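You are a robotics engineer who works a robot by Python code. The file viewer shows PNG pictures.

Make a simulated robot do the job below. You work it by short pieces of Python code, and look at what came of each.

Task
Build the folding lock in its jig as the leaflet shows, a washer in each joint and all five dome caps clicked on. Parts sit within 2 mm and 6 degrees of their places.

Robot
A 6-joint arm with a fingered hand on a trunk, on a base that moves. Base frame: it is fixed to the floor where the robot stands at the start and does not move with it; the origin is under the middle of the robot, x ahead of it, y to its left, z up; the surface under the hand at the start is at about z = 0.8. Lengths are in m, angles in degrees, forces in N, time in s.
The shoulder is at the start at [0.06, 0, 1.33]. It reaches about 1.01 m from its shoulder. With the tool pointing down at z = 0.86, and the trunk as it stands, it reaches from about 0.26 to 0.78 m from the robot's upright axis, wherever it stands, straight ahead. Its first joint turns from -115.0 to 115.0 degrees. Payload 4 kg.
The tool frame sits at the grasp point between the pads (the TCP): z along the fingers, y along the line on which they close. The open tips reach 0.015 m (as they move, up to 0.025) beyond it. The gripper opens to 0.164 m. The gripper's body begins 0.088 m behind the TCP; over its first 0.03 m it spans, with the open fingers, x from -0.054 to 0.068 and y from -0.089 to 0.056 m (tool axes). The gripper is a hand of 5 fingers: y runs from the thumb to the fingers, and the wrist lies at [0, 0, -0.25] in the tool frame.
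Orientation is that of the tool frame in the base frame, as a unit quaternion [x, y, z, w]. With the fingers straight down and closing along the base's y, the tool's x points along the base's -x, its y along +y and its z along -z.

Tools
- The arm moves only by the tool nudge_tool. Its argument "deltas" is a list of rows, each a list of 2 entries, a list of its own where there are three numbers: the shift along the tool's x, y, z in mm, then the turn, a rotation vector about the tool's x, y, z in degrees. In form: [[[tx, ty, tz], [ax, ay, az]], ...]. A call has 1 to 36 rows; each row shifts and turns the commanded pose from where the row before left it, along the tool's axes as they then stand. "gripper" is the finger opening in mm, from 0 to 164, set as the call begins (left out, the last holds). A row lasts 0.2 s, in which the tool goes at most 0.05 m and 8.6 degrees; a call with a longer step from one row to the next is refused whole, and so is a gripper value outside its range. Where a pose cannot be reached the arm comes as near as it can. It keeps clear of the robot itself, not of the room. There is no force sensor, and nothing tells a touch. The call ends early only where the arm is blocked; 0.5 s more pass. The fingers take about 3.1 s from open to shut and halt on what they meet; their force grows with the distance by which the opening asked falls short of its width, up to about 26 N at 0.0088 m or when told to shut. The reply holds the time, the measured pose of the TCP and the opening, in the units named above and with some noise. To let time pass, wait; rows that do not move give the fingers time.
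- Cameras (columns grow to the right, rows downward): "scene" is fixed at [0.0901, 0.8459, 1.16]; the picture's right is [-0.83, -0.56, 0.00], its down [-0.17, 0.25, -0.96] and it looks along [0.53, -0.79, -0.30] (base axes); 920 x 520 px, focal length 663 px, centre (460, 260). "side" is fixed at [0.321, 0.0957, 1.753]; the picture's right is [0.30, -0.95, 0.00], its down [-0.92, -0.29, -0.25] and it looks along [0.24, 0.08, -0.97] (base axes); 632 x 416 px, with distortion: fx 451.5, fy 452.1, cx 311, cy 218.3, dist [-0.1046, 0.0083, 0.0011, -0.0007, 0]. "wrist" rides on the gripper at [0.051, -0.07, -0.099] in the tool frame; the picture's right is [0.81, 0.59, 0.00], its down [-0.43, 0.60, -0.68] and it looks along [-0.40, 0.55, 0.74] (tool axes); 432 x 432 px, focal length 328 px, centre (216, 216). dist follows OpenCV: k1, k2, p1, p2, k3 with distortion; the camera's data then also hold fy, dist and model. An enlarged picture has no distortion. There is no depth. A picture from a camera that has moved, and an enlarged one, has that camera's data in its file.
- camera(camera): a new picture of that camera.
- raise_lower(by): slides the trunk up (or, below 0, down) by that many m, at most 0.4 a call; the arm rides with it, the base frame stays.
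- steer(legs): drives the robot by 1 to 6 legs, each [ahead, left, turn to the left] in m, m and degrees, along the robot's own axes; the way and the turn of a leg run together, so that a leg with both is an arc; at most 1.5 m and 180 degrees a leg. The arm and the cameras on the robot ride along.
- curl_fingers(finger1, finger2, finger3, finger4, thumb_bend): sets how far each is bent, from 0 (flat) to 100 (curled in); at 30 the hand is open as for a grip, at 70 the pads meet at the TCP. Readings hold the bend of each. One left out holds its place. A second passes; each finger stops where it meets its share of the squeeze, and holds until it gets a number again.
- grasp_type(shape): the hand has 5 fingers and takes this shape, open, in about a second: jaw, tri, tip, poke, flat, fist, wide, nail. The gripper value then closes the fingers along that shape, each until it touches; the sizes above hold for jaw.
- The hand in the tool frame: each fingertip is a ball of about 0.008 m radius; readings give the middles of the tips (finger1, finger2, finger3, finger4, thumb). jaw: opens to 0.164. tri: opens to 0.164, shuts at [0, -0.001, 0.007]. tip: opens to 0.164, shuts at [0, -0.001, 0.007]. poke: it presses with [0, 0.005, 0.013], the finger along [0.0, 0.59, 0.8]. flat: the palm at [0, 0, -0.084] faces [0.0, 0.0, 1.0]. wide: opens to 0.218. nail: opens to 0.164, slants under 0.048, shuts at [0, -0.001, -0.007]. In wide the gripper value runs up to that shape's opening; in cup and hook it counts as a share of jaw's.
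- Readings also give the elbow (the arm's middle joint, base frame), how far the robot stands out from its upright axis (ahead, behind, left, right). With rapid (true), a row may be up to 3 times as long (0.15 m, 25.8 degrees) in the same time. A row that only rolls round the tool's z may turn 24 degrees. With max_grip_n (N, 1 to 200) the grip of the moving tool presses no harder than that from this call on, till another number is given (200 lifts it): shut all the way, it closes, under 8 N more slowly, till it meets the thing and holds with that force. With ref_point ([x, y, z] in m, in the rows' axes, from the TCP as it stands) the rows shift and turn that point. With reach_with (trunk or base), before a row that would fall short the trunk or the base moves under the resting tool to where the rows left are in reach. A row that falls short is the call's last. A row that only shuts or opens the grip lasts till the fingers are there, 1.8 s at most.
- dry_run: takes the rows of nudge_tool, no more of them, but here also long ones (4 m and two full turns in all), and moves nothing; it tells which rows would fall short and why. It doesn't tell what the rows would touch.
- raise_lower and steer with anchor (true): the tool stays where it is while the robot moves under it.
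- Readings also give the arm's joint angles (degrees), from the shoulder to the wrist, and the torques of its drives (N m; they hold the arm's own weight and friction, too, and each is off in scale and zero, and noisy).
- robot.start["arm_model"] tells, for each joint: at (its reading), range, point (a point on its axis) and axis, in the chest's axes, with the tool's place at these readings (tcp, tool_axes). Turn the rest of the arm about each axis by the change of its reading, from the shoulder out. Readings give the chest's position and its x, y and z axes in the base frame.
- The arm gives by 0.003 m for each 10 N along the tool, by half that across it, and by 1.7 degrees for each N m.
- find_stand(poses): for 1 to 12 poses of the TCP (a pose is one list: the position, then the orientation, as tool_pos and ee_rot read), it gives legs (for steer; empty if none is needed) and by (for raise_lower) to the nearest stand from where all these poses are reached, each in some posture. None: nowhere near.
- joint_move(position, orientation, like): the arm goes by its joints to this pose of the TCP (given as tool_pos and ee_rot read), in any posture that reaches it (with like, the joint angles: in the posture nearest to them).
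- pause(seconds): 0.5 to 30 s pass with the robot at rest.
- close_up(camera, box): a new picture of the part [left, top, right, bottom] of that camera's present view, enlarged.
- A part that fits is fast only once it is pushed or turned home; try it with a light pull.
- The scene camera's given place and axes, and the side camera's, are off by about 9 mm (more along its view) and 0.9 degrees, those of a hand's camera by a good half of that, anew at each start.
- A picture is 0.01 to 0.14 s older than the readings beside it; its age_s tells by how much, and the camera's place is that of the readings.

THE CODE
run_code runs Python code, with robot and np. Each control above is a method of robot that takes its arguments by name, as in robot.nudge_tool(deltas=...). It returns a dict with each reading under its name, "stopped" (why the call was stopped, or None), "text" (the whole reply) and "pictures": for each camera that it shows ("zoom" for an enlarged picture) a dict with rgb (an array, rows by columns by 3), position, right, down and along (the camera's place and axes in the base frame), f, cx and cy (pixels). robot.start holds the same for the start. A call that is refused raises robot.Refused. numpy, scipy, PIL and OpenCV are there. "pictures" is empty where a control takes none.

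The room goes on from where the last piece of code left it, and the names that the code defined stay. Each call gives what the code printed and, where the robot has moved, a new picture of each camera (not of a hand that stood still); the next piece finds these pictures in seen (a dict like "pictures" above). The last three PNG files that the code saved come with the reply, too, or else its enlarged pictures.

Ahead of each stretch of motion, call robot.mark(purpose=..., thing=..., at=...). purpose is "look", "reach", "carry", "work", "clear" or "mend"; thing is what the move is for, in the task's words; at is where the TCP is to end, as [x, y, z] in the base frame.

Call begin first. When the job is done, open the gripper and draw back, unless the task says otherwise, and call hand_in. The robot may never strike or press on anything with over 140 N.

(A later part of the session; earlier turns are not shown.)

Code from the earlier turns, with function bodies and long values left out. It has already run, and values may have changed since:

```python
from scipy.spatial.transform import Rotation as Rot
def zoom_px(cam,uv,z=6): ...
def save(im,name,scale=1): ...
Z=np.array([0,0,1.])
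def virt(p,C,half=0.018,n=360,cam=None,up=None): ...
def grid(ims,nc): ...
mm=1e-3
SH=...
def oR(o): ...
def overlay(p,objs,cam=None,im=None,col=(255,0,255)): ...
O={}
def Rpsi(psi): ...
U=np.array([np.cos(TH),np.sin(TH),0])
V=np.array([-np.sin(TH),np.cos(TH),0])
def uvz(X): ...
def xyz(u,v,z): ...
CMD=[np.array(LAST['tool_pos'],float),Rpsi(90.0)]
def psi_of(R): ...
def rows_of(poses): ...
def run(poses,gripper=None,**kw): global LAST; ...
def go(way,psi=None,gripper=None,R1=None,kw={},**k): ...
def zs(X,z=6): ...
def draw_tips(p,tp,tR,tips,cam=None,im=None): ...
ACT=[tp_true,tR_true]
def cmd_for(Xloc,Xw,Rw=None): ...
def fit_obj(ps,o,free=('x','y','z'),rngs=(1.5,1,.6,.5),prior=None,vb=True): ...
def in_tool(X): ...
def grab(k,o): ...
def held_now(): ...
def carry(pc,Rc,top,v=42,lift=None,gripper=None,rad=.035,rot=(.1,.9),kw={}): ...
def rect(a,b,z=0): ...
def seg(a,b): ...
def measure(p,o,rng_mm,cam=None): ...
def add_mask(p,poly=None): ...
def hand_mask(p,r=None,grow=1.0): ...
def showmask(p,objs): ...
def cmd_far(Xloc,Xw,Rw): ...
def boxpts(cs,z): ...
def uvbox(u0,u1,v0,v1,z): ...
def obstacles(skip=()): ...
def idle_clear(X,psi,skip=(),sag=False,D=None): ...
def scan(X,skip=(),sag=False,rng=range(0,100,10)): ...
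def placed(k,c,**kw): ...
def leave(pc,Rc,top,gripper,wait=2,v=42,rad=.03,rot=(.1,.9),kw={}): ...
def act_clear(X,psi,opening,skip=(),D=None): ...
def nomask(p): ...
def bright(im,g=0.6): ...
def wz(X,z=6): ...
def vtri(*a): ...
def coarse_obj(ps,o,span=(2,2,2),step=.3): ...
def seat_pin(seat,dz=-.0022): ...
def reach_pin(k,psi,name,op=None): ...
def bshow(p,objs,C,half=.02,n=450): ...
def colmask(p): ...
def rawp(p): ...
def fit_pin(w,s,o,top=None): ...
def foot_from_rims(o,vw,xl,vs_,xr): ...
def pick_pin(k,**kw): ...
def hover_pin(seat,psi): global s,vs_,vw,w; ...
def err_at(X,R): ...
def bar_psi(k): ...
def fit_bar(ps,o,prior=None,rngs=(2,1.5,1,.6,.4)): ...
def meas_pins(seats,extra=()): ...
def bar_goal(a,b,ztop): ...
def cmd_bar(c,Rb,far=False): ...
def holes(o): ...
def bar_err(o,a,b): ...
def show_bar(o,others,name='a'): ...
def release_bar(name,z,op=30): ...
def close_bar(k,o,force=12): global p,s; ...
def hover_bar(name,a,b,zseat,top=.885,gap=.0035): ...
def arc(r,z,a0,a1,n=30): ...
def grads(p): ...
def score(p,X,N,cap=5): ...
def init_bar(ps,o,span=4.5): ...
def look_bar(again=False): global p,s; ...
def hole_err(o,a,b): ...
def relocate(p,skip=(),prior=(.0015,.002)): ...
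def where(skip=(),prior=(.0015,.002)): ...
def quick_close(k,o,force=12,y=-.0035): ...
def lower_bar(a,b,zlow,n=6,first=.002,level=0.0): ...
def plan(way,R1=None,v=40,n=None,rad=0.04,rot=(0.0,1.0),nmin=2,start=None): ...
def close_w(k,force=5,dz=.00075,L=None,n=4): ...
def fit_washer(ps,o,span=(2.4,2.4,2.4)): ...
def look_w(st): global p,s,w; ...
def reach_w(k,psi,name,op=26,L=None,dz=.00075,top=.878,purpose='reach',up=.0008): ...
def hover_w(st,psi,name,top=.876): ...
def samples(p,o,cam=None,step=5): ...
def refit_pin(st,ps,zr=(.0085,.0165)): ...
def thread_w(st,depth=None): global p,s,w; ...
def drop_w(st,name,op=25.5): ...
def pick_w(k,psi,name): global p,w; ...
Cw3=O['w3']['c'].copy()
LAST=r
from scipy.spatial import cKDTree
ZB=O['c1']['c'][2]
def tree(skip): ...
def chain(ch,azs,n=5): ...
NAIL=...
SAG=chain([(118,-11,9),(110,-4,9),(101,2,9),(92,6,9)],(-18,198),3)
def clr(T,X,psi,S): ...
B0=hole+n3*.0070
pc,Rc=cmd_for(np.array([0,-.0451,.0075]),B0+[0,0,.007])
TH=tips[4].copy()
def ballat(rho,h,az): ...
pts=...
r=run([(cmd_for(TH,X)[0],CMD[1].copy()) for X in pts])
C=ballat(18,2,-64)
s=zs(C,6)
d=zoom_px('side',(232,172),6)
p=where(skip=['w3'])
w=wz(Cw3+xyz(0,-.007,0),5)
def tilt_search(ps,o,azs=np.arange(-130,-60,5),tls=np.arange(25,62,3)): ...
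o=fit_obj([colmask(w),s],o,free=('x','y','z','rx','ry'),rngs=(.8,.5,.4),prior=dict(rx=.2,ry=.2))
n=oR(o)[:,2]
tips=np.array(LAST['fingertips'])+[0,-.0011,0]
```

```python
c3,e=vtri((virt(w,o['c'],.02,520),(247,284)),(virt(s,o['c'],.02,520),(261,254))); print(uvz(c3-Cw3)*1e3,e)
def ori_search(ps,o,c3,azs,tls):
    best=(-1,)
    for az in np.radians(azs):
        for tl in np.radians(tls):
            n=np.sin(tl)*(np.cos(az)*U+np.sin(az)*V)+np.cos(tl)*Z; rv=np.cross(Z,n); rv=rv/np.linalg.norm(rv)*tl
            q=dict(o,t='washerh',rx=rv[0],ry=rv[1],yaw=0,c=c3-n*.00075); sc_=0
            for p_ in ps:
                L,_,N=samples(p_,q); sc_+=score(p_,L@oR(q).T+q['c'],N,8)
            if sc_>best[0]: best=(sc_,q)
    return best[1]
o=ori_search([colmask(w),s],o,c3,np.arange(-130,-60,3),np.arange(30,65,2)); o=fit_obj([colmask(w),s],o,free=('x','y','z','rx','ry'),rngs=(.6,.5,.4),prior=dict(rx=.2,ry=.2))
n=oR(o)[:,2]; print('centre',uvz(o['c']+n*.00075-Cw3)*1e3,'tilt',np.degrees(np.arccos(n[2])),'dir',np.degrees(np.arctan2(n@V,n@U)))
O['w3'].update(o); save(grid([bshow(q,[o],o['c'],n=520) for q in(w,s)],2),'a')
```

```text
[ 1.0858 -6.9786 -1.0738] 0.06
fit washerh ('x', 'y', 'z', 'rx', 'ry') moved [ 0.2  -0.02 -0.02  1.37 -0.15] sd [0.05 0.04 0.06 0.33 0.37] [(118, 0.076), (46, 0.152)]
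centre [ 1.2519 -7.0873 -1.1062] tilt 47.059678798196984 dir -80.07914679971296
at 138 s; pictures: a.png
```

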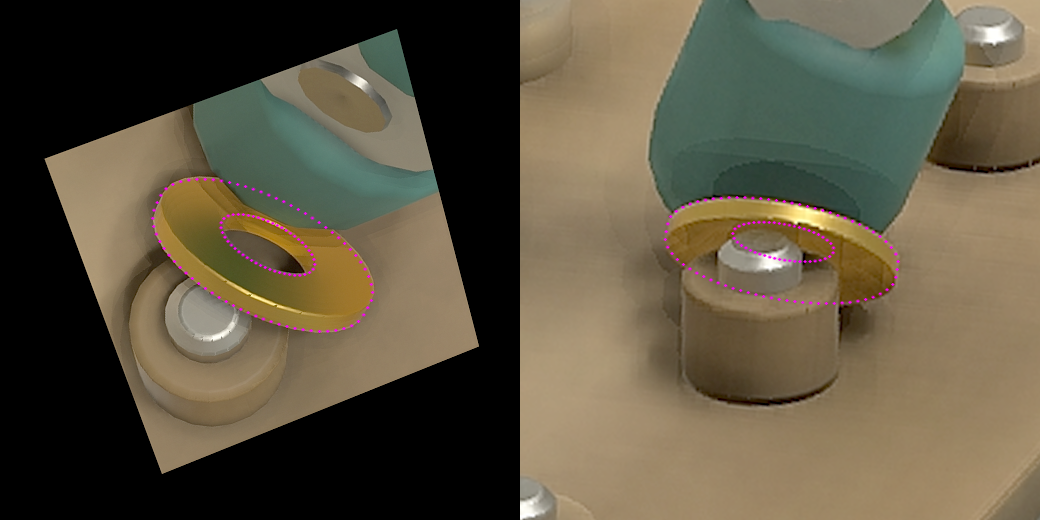

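```python
AZ=np.radians(-68); DR=np.cos(AZ)*U+np.sin(AZ)*V; PSI3=22.9-68+180
NAIL37=np.vstack([chain([(26.4,-7.3,8.5),(45,-16,9.5),(68,-38,10)],(54,126,270)),chain([(118,-11,9.5),(108,-24,9.5)],(-18,198),2)])
T=tree(['w3'])
for rho in(21.4,26,30,33): X=np.r_[Cw3[:2],ZB+.0015]+DR*rho*mm; print(rho,clr(T,X,PSI3,NAIL37),clr(T,X,PSI3,NAIL),clr(T,X,PSI3,SAG))
HC_=np.array([0,-.0011,0])
X0=np.r_[Cw3[:2],ZB+.018]+DR*.0214
pc,Rc=cmd_far(HC_,X0,Rpsi(PSI3))
robot.mark(purpose='mend',thing='second washer',at=(pc-[0,0,.016]).round(4).tolist())
a_=CMD[0]+DR*.003; a_[2]=.866; b_=pc.copy(); b_[2]=.866
ps=plan([CMD[0]+DR*.002+[0,0,.012],a_,b_,pc],Rc,v=30,rad=.015,rot=(.22,.85)); print(len(ps),robot.dry_run(deltas=rows_of(ps))['text'])
r=run(ps[:6]); r=run(ps[6:],gripper=37); print(r['fingertips'])
p=where(); tips=np.array(r['fingertips'])+[0,-.0011,0]; print('post in tool',in_tool(np.r_[Cw3[:2],ZB])*1e3)
s=zs(Cw3,5); save(draw_tips(s,*ACT,tips,im=bright(s)),'a'); save(draw_tips(p,*ACT,tips,im=overlay(p,O.values(),im=bright(p))),'b',.7)
```

```text
21.4 (np.float64(-5.0), 'cradle') (np.float64(-5.0), 'cradle') (np.float64(3.7), 'cradle')
26 (np.float64(-2.2), 'cradle') (np.float64(-2.2), 'cradle') (np.float64(4.6), 'cradle')
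30 (np.float64(0.3), 'cradle') (np.float64(0.3), 'cradle') (np.float64(6.5), 'cradle')
33 (np.float64(2.3), 'cradle') (np.float64(2.3), 'cradle') (np.float64(5.6), 'leaflet')
31 every row is in reach
fingertips at the last pose, as now bent (base frame): [[0.556, 0.234, 0.837], [0.567, 0.347, 0.819], [0.604, 0.384, 0.819], [0.716, 0.394, 0.837], [0.641, 0.309, 0.819]]
t 139.1 rows 6 stopped None | tcp [0.6472 0.3669 0.8334] meas-cmd [-1.7 -0.1  1. ] rot [ 0.04  0.01 -0.14] open 0.0722
t 144.6 rows 25 stopped None | tcp [0.6104 0.3405 0.8259] meas-cmd [-0.6 -0.2  0.9] rot [-0.22  0.34  0.1 ] open 0.038
[[0.1128, -0.0367, -0.0112], [0.0162, 0.0224, -0.0073], [-0.0163, 0.0217, -0.0067], [-0.1134, -0.0371, -0.0109], [0.0001, -0.0269, -0.0077]]
localize: n 25 med mm 0.101 shift [-0.1425  0.1     0.1655] [-0.0713 -0.1096  0.0296]
tool [0.6067 0.343  0.8237] act-cmd [-4.36  2.3  -1.35] rot [-0.29  0.23  0.13] act-read [-3.72  2.5  -2.2 ]
post in tool [-0.1058 20.3883 18.7343]
at 145 s; pictures: scene, wrist, side, a.png, b.png
```

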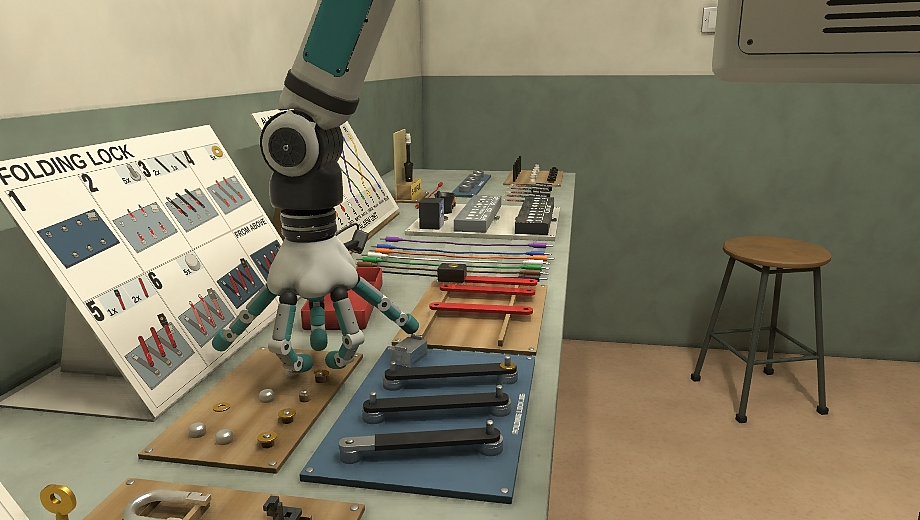

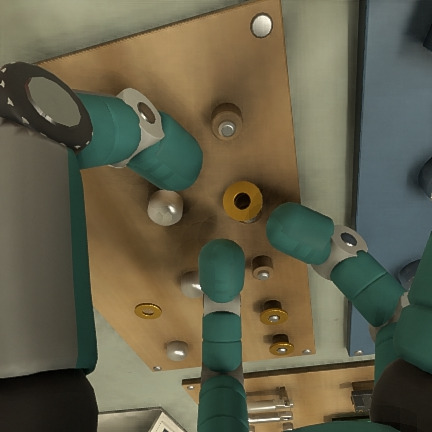

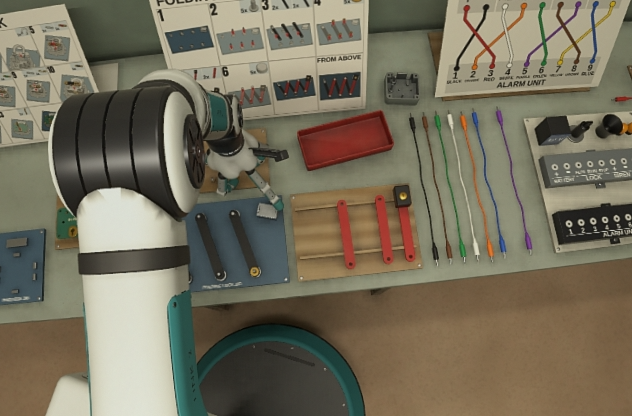

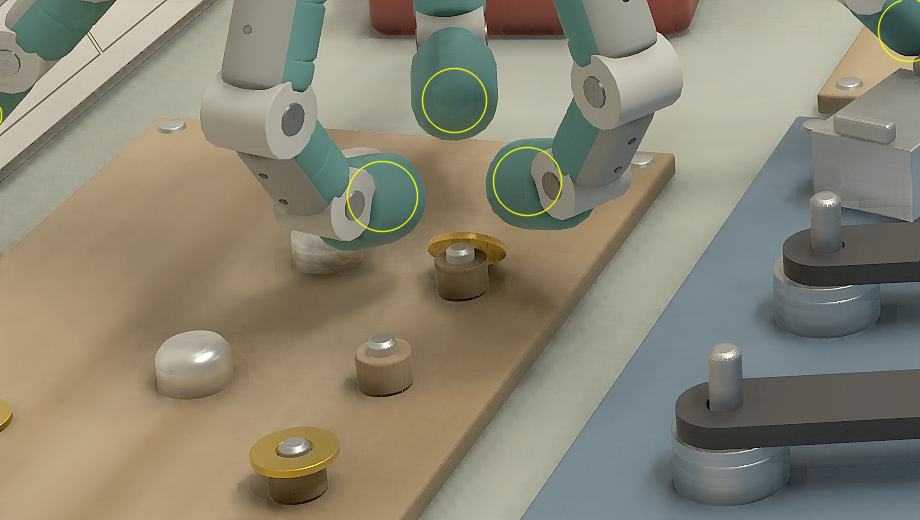

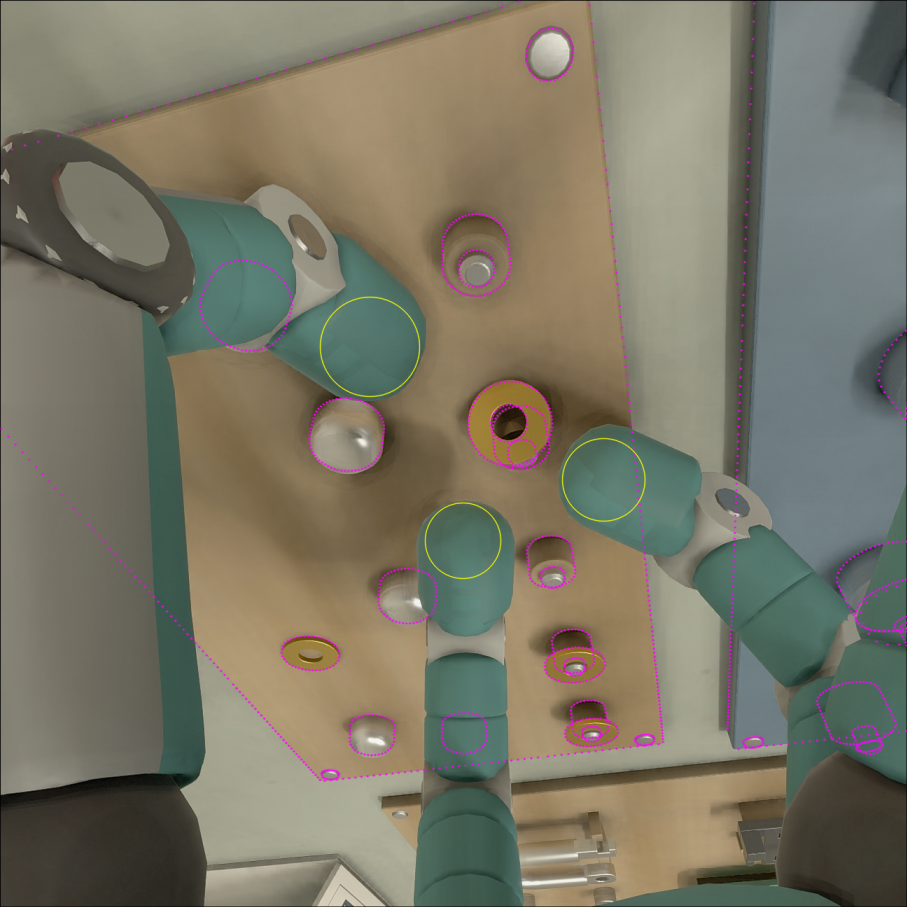

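```python
TC={k:cKDTree(v) for k,v in obstacles(['w3','post3']).items()}
def clr_all(X,R,S,lim=6):
    Pp=X+S[:,:3]@R.T; out={k:round(float((t.query(Pp)[0]-S[:,3]).min()*1e3),1) for k,t in TC.items()}; return {k:v for k,v in out.items() if v<lim}
for psi in(135,138,140,142,145):
  for az in(-68,-66):
    d_=np.cos(np.radians(az))*U+np.sin(np.radians(az))*V; R=Rpsi(psi); X=np.r_[Cw3[:2],ZB+.002]-R[:,1]*.0219
    print(psi,az,clr_all(X,R,NAIL37),clr_all(X+d_*.006,R,NAIL37),clr_all(X+d_*.012,R,NAIL))
```

```text
135 -68 {'cradle': -4.4, 'post4': 3.8} {'cradle': -0.8} {'cradle': 3.2, 'leaflet': 5.1, 'c4': 2.7, 'post4': 3.5}
135 -66 {'cradle': -4.4, 'post4': 3.8} {'cradle': -0.6} {'cradle': 3.5, 'leaflet': 4.7, 'c4': 2.3, 'post4': 3.8}
138 -68 {'cradle': 1.2} {'cradle': 4.8} {'leaflet': 4.7, 'c4': 2.8, 'c5': 5.7, 'post4': 5.2}
138 -66 {'cradle': 1.2} {'cradle': 5.0} {'leaflet': 4.3, 'c4': 2.4, 'c5': 5.3, 'post4': 5.6}
140 -68 {'cradle': 5.0, 'c5': 5.0} {'c5': 4.6} {'leaflet': 4.6, 'c4': 2.9, 'c5': 4.2}
140 -66 {'cradle': 5.0, 'c5': 5.0} {'c5': 4.5} {'leaflet': 4.2, 'c4': 2.5, 'c5': 3.9}
142 -68 {'c5': 3.3} {'c5': 2.9} {'leaflet': 4.6, 'c4': 3.0, 'c5': 2.8}
142 -66 {'c5': 3.3} {'c5': 2.8} {'leaflet': 4.3, 'c4': 2.7, 'c5': 2.4}
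145 -68 {'c5': 1.0} {'c5': 0.5} {'leaflet': 4.9, 'c4': 3.2, 'c5': 0.6}
145 -66 {'c5': 1.0} {'c5': 0.3} {'leaflet': 4.5, 'c4': 2.9, 'c5': 0.2}
at 145 s; pictures: none, as the robot has not moved
```

```python
R=Rpsi(139); POSTL=np.array([-.0003,.0202-.0011-.0012,.0030])
pc,Rc=cmd_for(POSTL,np.r_[Cw3[:2],ZB],R)
r=go([pc+[0,0,.012],pc],R1=Rc,gripper=33.5,n=6,rad=.002,rot=(0,.3)); print(r['fingertips'],r['joint torques'])
p=where(skip=['w3']); tips=np.array(r['fingertips'])+[0,-.0011,0]; print('post in tool',in_tool(np.r_[Cw3[:2],ZB])*1e3)
s=zs(Cw3,6); save(draw_tips(s,*ACT,tips,im=bright(s)),'a'); save(draw_tips(p,*ACT,tips,im=overlay(p,[O['w3']],im=bright(p)))[300:950,300:1100],'b')
```

```text
t 146.3 rows 6 stopped None | tcp [0.609  0.3416 0.8108] meas-cmd [-1.  -1.6  1.5] rot [-0.08  0.32  0.42] open 0.0334
[[0.111, -0.0358, -0.0087], [0.0139, 0.0207, -0.0084], [-0.0135, 0.0192, -0.0076], [-0.1137, -0.0355, -0.0102], [0.0, -0.0248, -0.0081]] [-1.32, -24.04, 0.63, -4.81, 0.17, 0.14, 0.26]
localize: n 26 med mm 0.095 shift [-0.0223  0.2876 -0.0893] [0.0219 0.0407 0.0167]
tool [0.6055 0.345  0.8077] act-cmd [-4.49  1.81 -1.54] rot [-0.06  0.36  0.44] act-read [-3.48  3.36 -3.08]
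post in tool [-0.8475 18.1054  2.89  ]
at 146 s; pictures: scene, wrist, side, a.png, b.png
```

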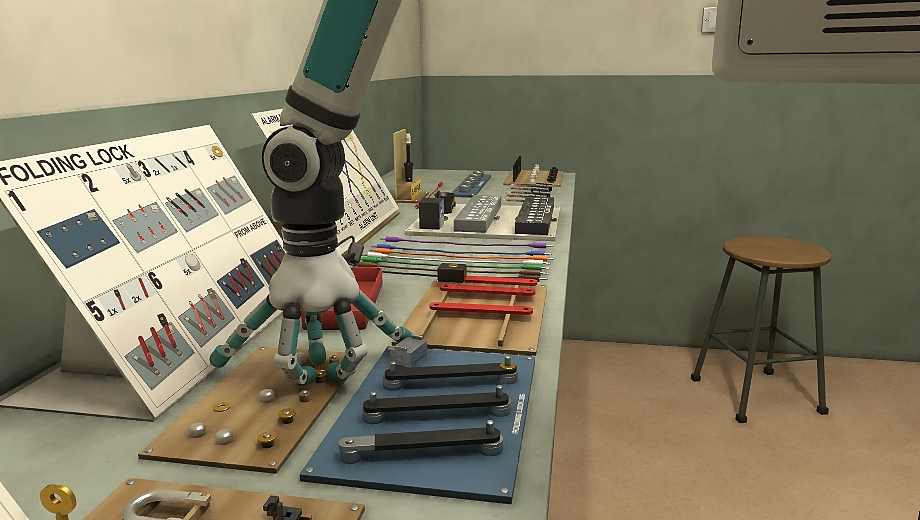

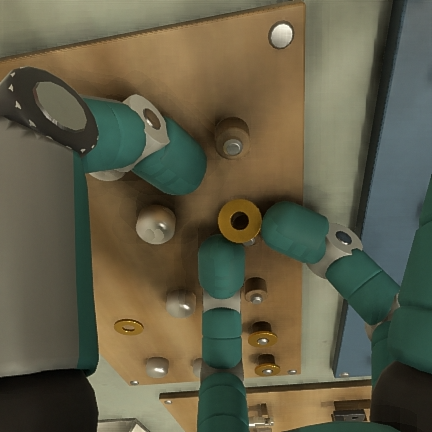

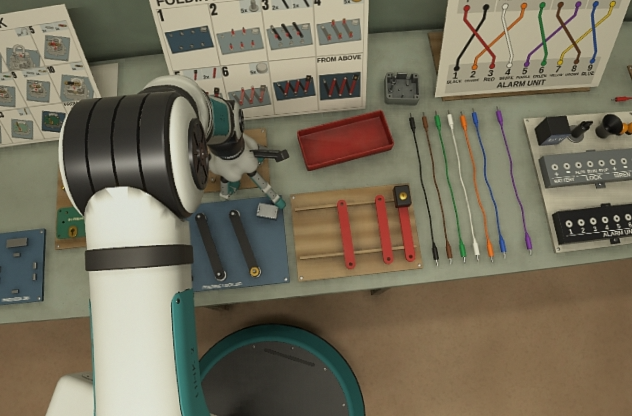

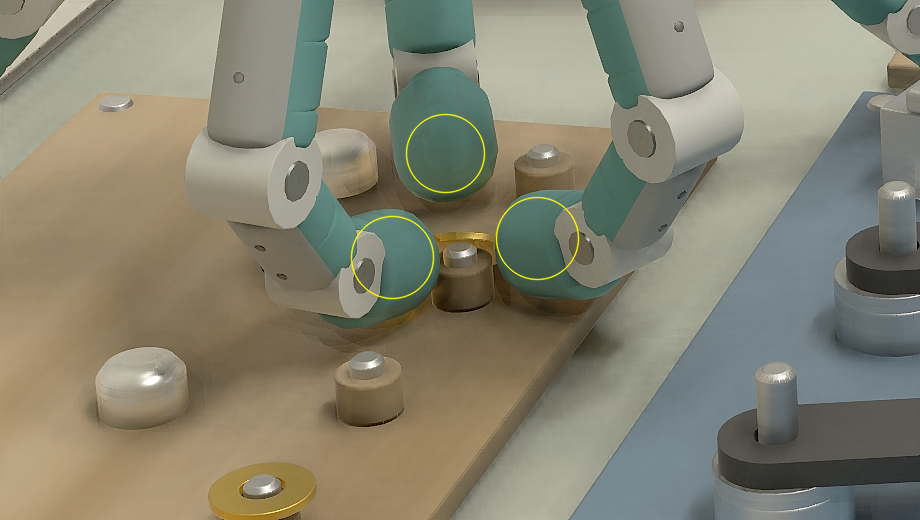

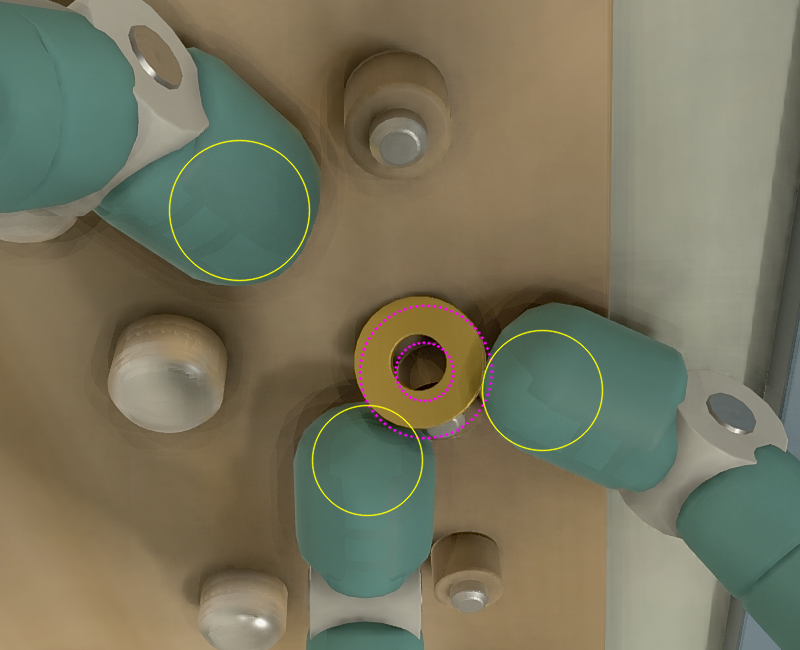

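```python
Yd=-CMD[1][:,1].copy(); Yd[2]=0
r=go([CMD[0]+Yd*.007+[0,0,-.0008]],n=3); print(r['fingertips'],r['joint torques'])
w=zoom_px('wrist',(225,205),3); i1=bright(w)
r=go([CMD[0]+DR*.007],n=4,gripper=26); print(r['fingertips'],r['joint torques'])
w=zoom_px('wrist',(225,205),3); s=zs(Cw3+DR*.02,6)
save(grid([i1,bright(w)],2),'a'); save(bright(s),'b')
```

```text
t 147.4 rows 3 stopped None | tcp [0.6139 0.3387 0.8089] meas-cmd [-1.4  0.2  0.4] rot [-0.08  0.32  0.27] open 0.0334
[[0.1128, -0.0363, -0.0106], [0.0139, 0.0207, -0.0084], [-0.0135, 0.0192, -0.0076], [-0.1137, -0.0355, -0.0102], [0.0, -0.0248, -0.0081]] [-0.23, -25.16, 0.71, -5.08, 0.14, -0.05, 0.1]
t 148.7 rows 4 stopped None | tcp [0.6185 0.3315 0.8098] meas-cmd [-1.7 -2.1  1.3] rot [0.03 0.37 0.06] open 0.0277
[[0.1122, -0.0356, -0.01], [0.0117, 0.018, -0.0081], [-0.012, 0.0166, -0.0076], [-0.1081, -0.0354, -0.0069], [0.0002, -0.0216, -0.0087]] [-0.39, -25.48, 1.04, -5.38, 0.01, -0.09, 0.13]
at 149 s; pictures: scene, wrist, side, a.png, b.png
```

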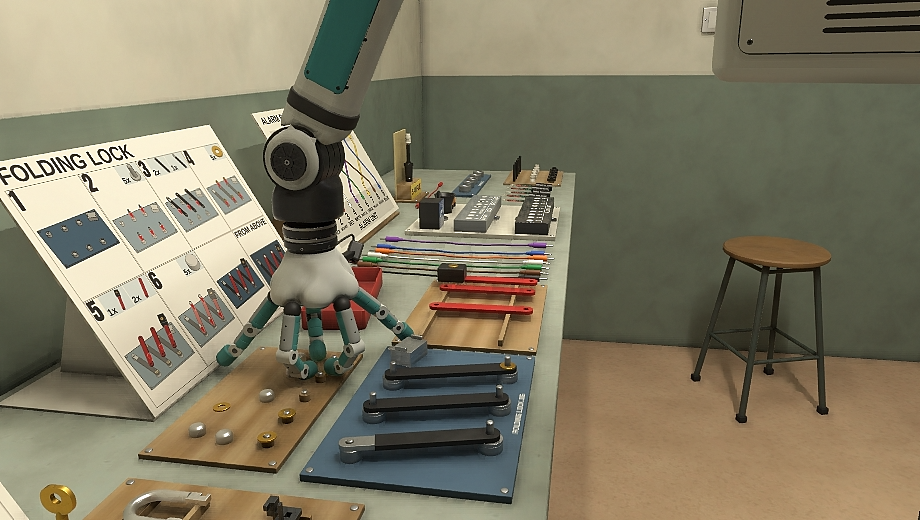

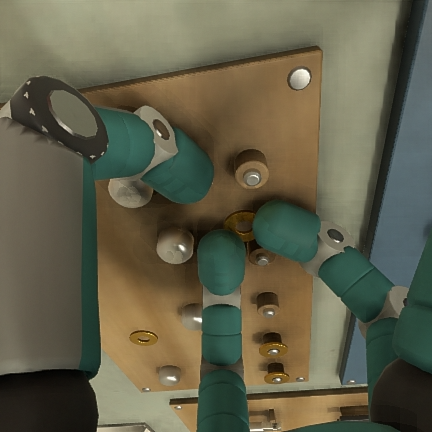

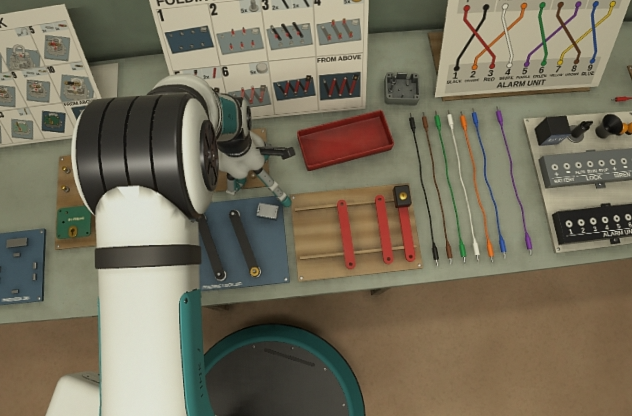

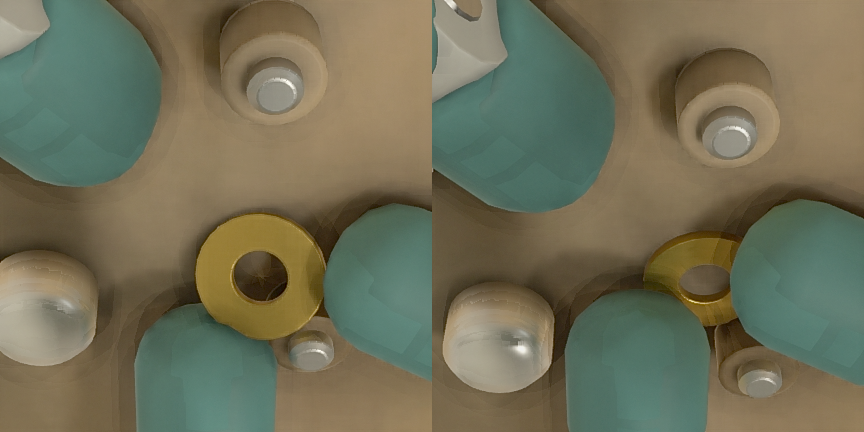

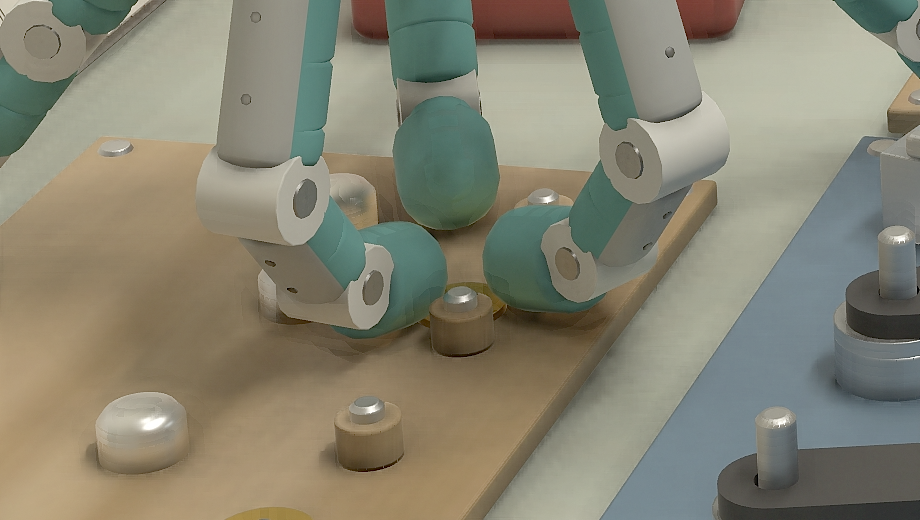

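```python
p=where(skip=['w3']); C=np.r_[Cw3[:2],ZB]+DR*.016; w=wz(C,6); s=zs(C)
o=dict(t='washerh',c=C,g='board'); o=coarse_obj([colmask(w),s],o,span=(4,4,0),step=.25); o=fit_obj([colmask(w),s],o,free=('x','y'),rngs=(.6,.4))
print(uvz(o['c']-Cw3)*1e3,uvz(o['c'])); O['w3']=o
fit_obj([p],O['c4'],free=('x','y'))
save(grid([bshow(q,[o],o['c'],n=500) for q in(w,s)],2),'a')
TC={k:cKDTree(v) for k,v in obstacles(['w3']).items()}
def nail_chain(r0,r1): return np.vstack([chain([(r1,-8,8.5),(r0,-8,8.5),(r0+19.5,-16.5,9.5),(r0+43,-38,10)],(54,126,270)),chain([(118,-11,9.5),(108,-24,9.5)],(-18,198),2)])
for psi in range(20,50,3):
    R=Rpsi(psi); X=o['c']+[0,0,.001]; print(psi,clr_all(X,R,nail_chain(22,15)),clr_all(X,R,SAG))
```

```text
localize: n 25 med mm 0.084 shift [ 0.2487 -0.0234  0.4717] [-0.0474 -0.0737  0.1303]
tool [0.6152 0.3351 0.8066] act-cmd [-5.01  1.49 -1.85] rot [-0.02  0.3   0.19] act-read [-3.29  3.58 -3.19]
fit washerh ('x', 'y') moved [0.01 0.02] sd [0.04 0.04] [(92, 0.052), (38, 0.09)]
[  5.809  -13.3752  -7.9769] [0.6905 0.0854 0.8049]
fit cap ('x', 'y') moved [-0.26 -0.12] sd [0.04 0.07] [(55, 0.042)]
20 {'c4': -0.8, 'c5': 0.1, 'post3': 1.2} {'w2': 5.2}
23 {'c4': 0.4, 'c5': 0.2, 'post3': 1.8} {}
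26 {'c4': 1.7, 'c5': 0.7, 'post3': 2.5} {}
29 {'c4': 3.0, 'c5': 1.2, 'post3': 2.8} {}
32 {'c4': 2.3, 'c5': 2.1, 'post3': 2.2} {}
35 {'c4': 1.0, 'c5': 3.2, 'post3': 1.6} {}
38 {'c4': -0.3, 'c5': 4.5, 'post3': 0.9} {}
41 {'F1': 4.2, 'c4': -1.4, 'post3': 0.2} {'F1': 4.7}
44 {'F1': -1.5, 'b2': 1.9, 'c4': -2.5, 'post3': -0.4} {'F1': -1.0, 'b2': 2.4}
47 {'F1': -6.5, 'b2': -1.5, 'p4': 3.8, 'c4': -3.4, 'post3': -1.1} {'F1': -6.0, 'b2': -1.0, 'p4': 4.3}
at 149 s; pictures: a.png
```

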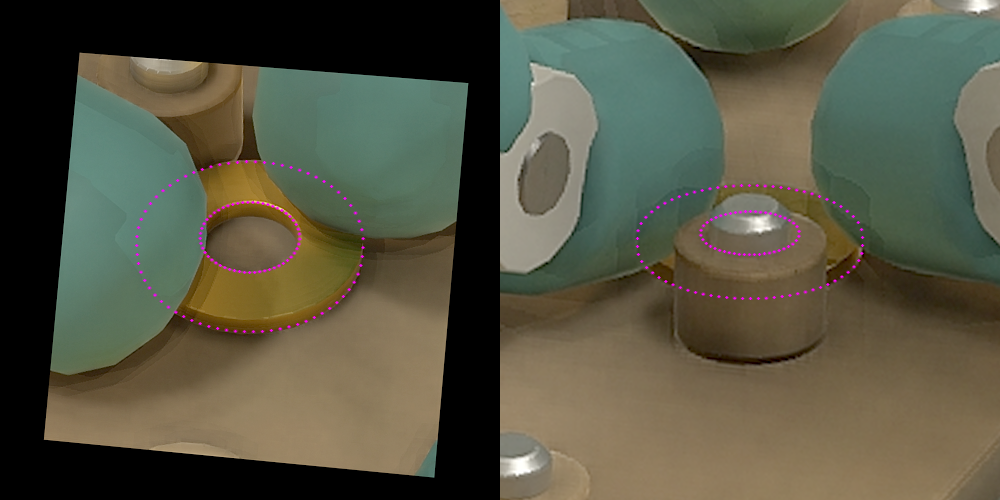

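```python
print(CMD,ACT)
print({k:(np.round(uvz(v['c']),4).tolist(),v['t']) for k,v in O.items() if isinstance(v,dict)})
print(SH.keys())
print(LAST['text'])
```

```text
[array([0.6202, 0.3336, 0.8085]), array([[-0.6578, -0.7532,  0.004 ],
       [-0.7532,  0.6578,  0.005 ],
       [-0.0064,  0.0003, -1.    ]])] [array([0.6152, 0.3351, 0.8066]), array([[-0.6553, -0.7554, -0.0012],
       [-0.7553,  0.6553,  0.0046],
       [-0.0027,  0.0039, -1.    ]])]
{'N1': ([0.4721, 0.2078, 0.8189], 'ring'), 'N2': ([0.472, 0.1358, 0.8189], 'ring'), 'N3': ([0.472, 0.0637, 0.8188], 'ring'), 'F1': ([0.5971, 0.1717, 0.8188], 'ring'), 'F2': ([0.597, 0.0997, 0.8188], 'ring'), 'A': ([0.5972, 0.2437, 0.8188], 'post'), 'p1': ([0.4725, 0.2077, 0.8161], 'shank'), 'c1': ([0.7627, 0.227, 0.8049], 'cap'), 'w1': ([0.6848, 0.2339, 0.8129], 'washer'), 'b1': ([0.5353, 0.2255, 0.8239], 'bar1'), 'p2': ([0.4724, 0.1363, 0.8161], 'shank'), 'c2': ([0.7299, 0.2339, 0.8049], 'cap'), 'w2': ([0.6847, 0.1888, 0.8129], 'washer'), 'b2': ([0.5352, 0.1543, 0.8239], 'bar'), 'p3': ([0.4716, 0.0641, 0.8161], 'shank'), 'c3': ([0.7262, 0.1498, 0.8049], 'cap'), 'w3': ([0.6905, 0.0854, 0.8049], 'washerh'), 'b3': ([0.5322, -0.1323, 0.819], 'bar'), 'p4': ([0.5975, 0.1719, 0.8161], 'shank'), 'c4': ([0.7222, 0.0892, 0.8049], 'cap'), 'w4': ([0.4716, 0.0641, 0.8239], 'washer'), 'b4': ([0.5337, 0.0809, 0.8238], 'bar'), 'p5': ([0.5967, 0.0993, 0.8161], 'shank'), 'c5': ([0.7297, 0.0537, 0.8049], 'cap'), 'w5': ([0.766, 0.1749, 0.8049], 'washer'), 'b5': ([0.5344, -0.2136, 0.819], 'bar'), 'b6n': ([0.4693, -0.2607, 0.819], 'hole'), 'B_fl': ([0.6276, -0.0289, 0.8051], 'screw'), 'B_nl': ([0.4517, -0.0288, 0.8051], 'screw'), 'B_nr': ([0.4509, -0.2796, 0.805], 'screw'), 'J_fl': ([0.6275, 0.2694, 0.8072], 'screw'), 'J_fr': ([0.6277, 0.0033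, 0.8072], 'screw'), 'J_nl': ([0.4514, 0.2695, 0.8072], 'screw'), 'J_nr': ([0.4515, 0.0034, 0.8072], 'screw'), 'P_fl': ([0.7926, 0.262, 0.805], 'screw'), 'P_fr': ([0.7927, 0.026, 0.805], 'screw'), 'P_nl': ([0.6666, 0.2623, 0.805], 'screw'), 'P_nr': ([0.6667, 0.0261, 0.805], 'screw'), 'B_fr': ([0.6273, -0.2791, 0.8051], 'screw'), 'eJn0': ([0.4447, 0.043, 0.8068], 'line'), 'eJn1': ([0.4446, 0.1364, 0.8068], 'line'), 'eJn2': ([0.4446, 0.2297, 0.8068], 'line'), 'eJf0': ([0.6343, 0.2298, 0.8068], 'line'), 'eJf1': ([0.6343, 0.1365, 0.8068], 'line'), 'eJf2': ([0.6344, 0.0431, 0.8068], 'line'), 'eJl0': ([0.4761, 0.2756, 0.8068], 'line'), 'eJl1': ([0.5395, 0.2756, 0.8068], 'line'), 'eJl2': ([0.6028, 0.2756, 0.8068], 'line'), 'eJr0': ([0.6029, -0.0036, 0.8068], 'line'), 'eJr1': ([0.5396, -0.0036, 0.8068], 'line'), 'eJr2': ([0.4763, -0.0037, 0.8068], 'line'), 'ePn0': ([0.6599, 0.0607, 0.8048], 'line'), 'ePn1': ([0.6598, 0.1441, 0.8048], 'line'), 'ePn2': ([0.6598, 0.2274, 0.8048], 'line'), 'ePf0': ([0.7993, 0.2275, 0.8048], 'line'), 'ePf1': ([0.7993, 0.1441, 0.8048], 'line'), 'ePf2': ([0.7993, 0.0608, 0.8048], 'line'), 'ePl0': ([0.6829, 0.2685, 0.8048], 'line'), 'ePl1': ([0.7296, 0.2685, 0.8048], 'line'), 'ePl2': ([0.7763, 0.2686, 0.8048], 'line'), 'ePr0': ([0.7764, 0.0192, 0.8048], 'line'), 'ePr1': ([0.7297, 0.0191, 0.8048], 'line'), 'ePr2': ([0.683, 0.0191, 0.8048], 'line'), 'eBn0': ([0.4443, -0.2422, 0.8048], 'line'), 'eBn1': ([0.4445, -0.1539, 0.8048], 'line'), 'eBn2': ([0.4447, -0.0656, 0.8048], 'line'), 'eBf0': ([0.6344, -0.066, 0.8048], 'line'), 'eBf1': ([0.6342, -0.1543, 0.8048], 'line'), 'eBf2': ([0.634, -0.2426, 0.8048], 'line'), 'eBl0': ([0.4763, -0.0222, 0.8048], 'line'), 'eBl1': ([0.5397, -0.0223, 0.8048], 'line'), 'eBl2': ([0.603, -0.0224, 0.8048], 'line'), 'eBr0': ([0.6024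, -0.2866, 0.8048], 'line'), 'eBr1': ([0.5391, -0.2865, 0.8048], 'line'), 'eBr2': ([0.4757, -0.2863, 0.8048], 'line'), 'post0': ([0.6847, 0.1438, 0.8129], 'peg'), 'post3': ([0.6847, 0.0988, 0.8129], 'peg'), 'post4': ([0.6847, 0.0538, 0.8129], 'peg'), 'post1': ([0.6848, 0.2339, 0.8129], 'peg'), 'post2': ([0.6847, 0.1888, 0.8129], 'peg')}
dict_keys(['ring', 'post', 'washer', 'pin', 'shank', 'cap', 'screw', 'bar', 'hole', 'bar1', 'pinh', 'pintop', 'pinhead', 'peg', 'barend', 'washerh'])
t: 148.7
tool_pos: [0.6185, 0.3315, 0.8098]
ee_rot: [-0.414, 0.91, 0.003, 0.0]
opening: 0.0277
shape: nail
bend: [0.0, 70.0, 70.0, 9.0, 58.0]
fingertips: [[0.1122, -0.0356, -0.01], [0.0117, 0.018, -0.0081], [-0.012, 0.0166, -0.0076], [-0.1081, -0.0354, -0.0069], [0.0002, -0.0216, -0.0087]]
joint angles: [-19.7, 71.3, 0.0, 82.5, 0.7, 26.1, -120.0]
joint torques: [-0.39, -25.48, 1.04, -5.38, 0.01, -0.09, 0.13]
elbow: [0.4168, 0.2577, 1.4068]
joints allow a turn about the tool's z of: [290.0, -50.0]
trunk travel left (down, up): [-0.858, 0.132]
robot x, y, heading: [0.0298, 0.1391, 0.2]
stands out: [0.7, 0.332, 0.314, 0.313]
chest position: [0.0315, 0.1429, 1.3299]
chest axes: [[1.0, -0.0001, -0.002], [0.0001, 1.0, -0.0017], [0.002, 0.0017, 1.0]]
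at 149 s; pictures: none, as the robot has not moved
```

```python
s=zs(O['w3']['c']+[0,0,.004],4); w=robot.camera(camera='wrist')['pictures']['wrist']; sd=robot.camera(camera='side')['pictures']['side']; sc=robot.camera(camera='scene')['pictures']['scene']
save(grid([sc,sd],1),'a'); save(grid([bright(s),bright(w)],2),'b')
```

```text
at 149 s; pictures: a.png, b.png
```

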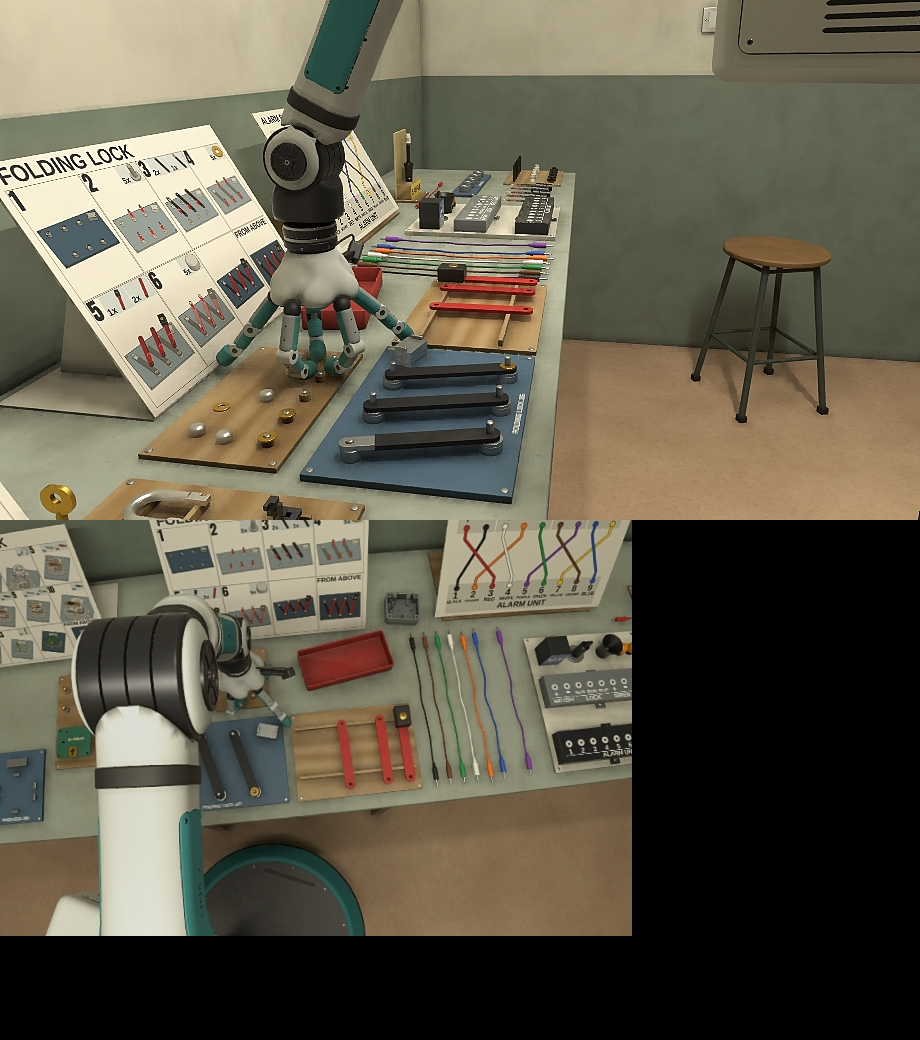

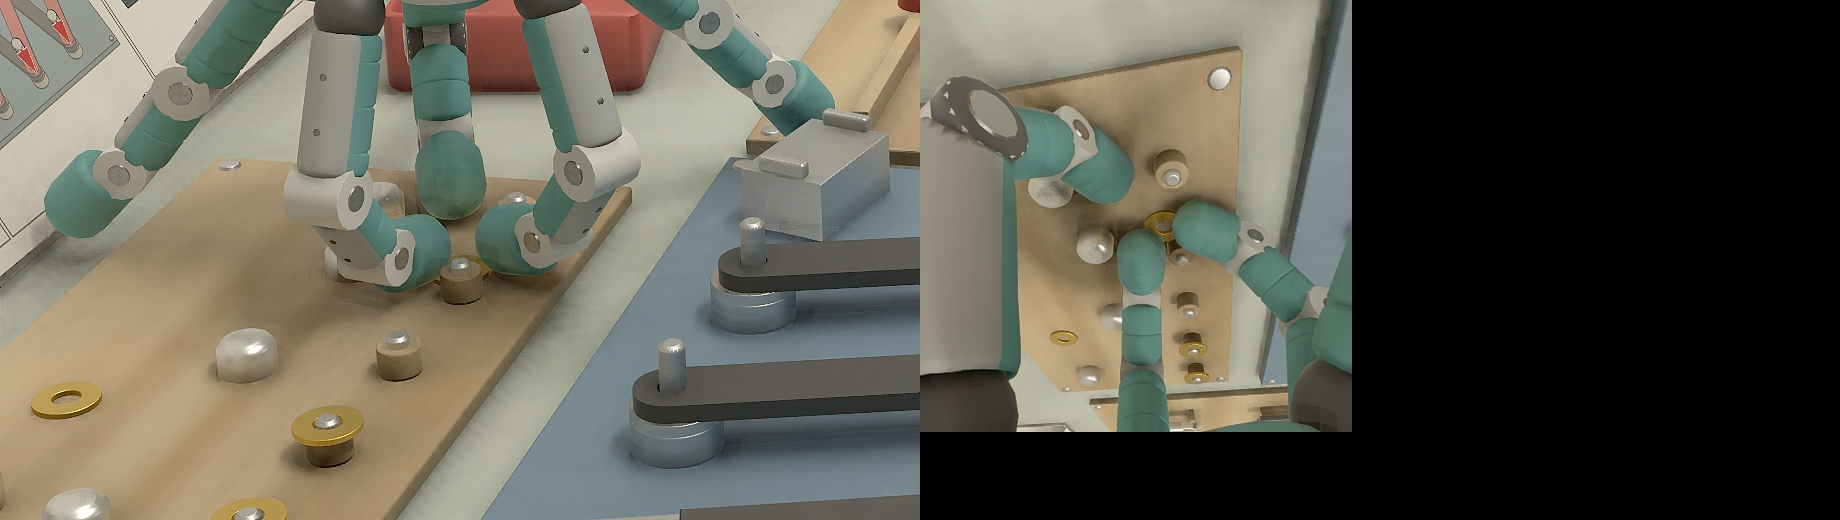

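```python
N_L=np.array([0,-.0011,0.])
pc,Rc=cmd_far(N_L,np.r_[O['w3']['c'][:2],.8195],Rpsi(30))
robot.mark(purpose='mend',thing='washer',at=np.r_[pc[:2],ZB].round(4).tolist())
a=CMD[0].copy(); a[2]=.853; b=pc.copy(); b[2]=.853
ps=plan([a],n=3); ps=ps[:2]
ps+=plan([a+[0,0,.002],b+[0,0,.002],b-[0,0,.012]],Rc,start=ps[-1],rad=.004); ps+=plan([pc],Rc,start=ps[-1],n=3)
print(len(ps)); print(np.round([q[0][2] for q in ps],4), np.round([psi_of(q[1]) for q in ps]))
T=tree(('w3',)); print(min(clr(T,q[0]+(ACT[0]-CMD[0]),psi_of(q[1]),NAIL) for q in ps[1:]))
```

```text
20
[0.8196 0.8419 0.8423 0.8437 0.8459 0.8489 0.8525 0.8549 0.855  0.855  0.8547 0.8516 0.848  0.845  0.8428 0.8415 0.841  0.8361 0.8264 0.8215] [139. 139. 136. 129. 121. 113. 105.  96.  88.  80.  72.  63.  55.  47.  39.  32.  30.  30.  30.  30.]
(np.float64(9.0), 'post3')
at 149 s; pictures: none, as the robot has not moved
```

```python
def sm(x): x=np.clip(x,0,1); return x*x*(3-2*x)
def arch(pc,Rc,top,nup=4,ndn=4,ov=2,vmax=40,start=None):
    "rise, travel and turn, descend; the phases overlap by ov rows"
    p0,R0=start or CMD; rv=Rot.from_matrix(R0.T@Rc).as_rotvec(); ang=np.degrees(np.linalg.norm(rv)); d=np.linalg.norm((pc-p0)[:2])
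    xs=np.linspace(0,1,201); qq=np.cumsum(np.minimum(1,np.minimum(xs,1-xs)/.15)); qq=(qq-qq[0])/(qq[-1]-qq[0])
    nm=max(2*ov,int(np.ceil(max(ang/8.3/.85,d*1e3*1.5/vmax)))); N=nup+ndn+nm-2*ov; out=[]
    for i in range(1,N+1):
        t=(i-(nup-ov))/nm; q=np.interp(t,xs,qq); s_=sm(t); P_=p0+(pc-p0)*s_
        P_[2]=p0[2]+(top-p0[2])*sm(i/nup)-(top-pc[2])*sm((i-(N-ndn))/ndn)
        out.append((P_,R0@Rot.from_rotvec(rv*q).as_matrix()))
    return out
def path_clear(ps,skip,S,k0=0,k1=None):
    T=tree(skip); e=ACT[0]-CMD[0]; out=[]; prev=CMD
    for q in ps:
        for f in(.5,1): 
            out.append(clr(T,prev[0]+(q[0]-prev[0])*f+e,psi_of(prev[1])+((psi_of(q[1])-psi_of(prev[1])+180)%360-180)*f,S))
        prev=q
    return min(out[2*k0:None if k1 is None else 2*k1])
ps=arch(pc,Rc,.855); print(len(ps),path_clear(ps,('w3',),NAIL,1)); print(np.round([q[0][2] for q in ps],4), np.round([psi_of(q[1]) for q in ps]))
r=run(ps,gripper=28); print(r['fingertips'])
p=where(); w=wz(O['w3']['c'],4); s=zs(O['w3']['c']+[0,0,.004],6)
o=fit_washer([colmask(w)],dict(O['w3']),span=(1,1,0))
print('in tool',in_tool(O['w3']['c'])*1e3, in_tool(o['c'])*1e3)
save(grid([bright(overlay(w,[O['w3'],O['post3'],O['c4'],O['c5']])),bright(overlay(s,[O['w3']]))],2),'a')
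```

```text
20 (np.float64(9.0), 'post3')
[0.8157 0.8317 0.8477 0.855  0.855  0.855  0.855  0.855  0.855  0.855  0.855  0.855  0.855  0.855  0.855  0.855  0.8498 0.8383 0.8268 0.8215] [139. 139. 137. 132. 124. 116. 108. 100.  92.  84.  76.  68.  60.  52.  44.  36.  31.  30.  30.  30.]
t 153.2 rows 20 stopped None | tcp [0.6056 0.3444 0.8236] meas-cmd [-1.6 -2.   2.1] rot [-0.15 -0.14  0.22] open 0.0278
[[0.1118, -0.0367, -0.0112], [0.0131, 0.0179, -0.0069], [-0.0129, 0.0177, -0.0061], [-0.1123, -0.0371, -0.0111], [0.0001, -0.0226, -0.0072]]
localize: n 14 med mm 0.068 shift [-0.2705 -0.108   0.5004] [ 0.0516 -0.0267 -0.0056]
tool [0.6048 0.3471 0.8208] act-cmd [-2.37  0.7  -0.74] rot [-0.1  -0.16  0.22] act-read [-0.79  2.69 -2.81]
fit washerh ('x', 'y', 'z', 'rx', 'ry') moved [ 0.29  0.07 -0.2   0.09 -0.34] sd [0.46 0.05 0.62 0.95 0.75] [(87, 0.074)]
in tool [ 1.2732 -1.5846 15.8692] [ 1.1535 -1.4407 16.0723]
at 153 s; pictures: scene, wrist, side, a.png
```

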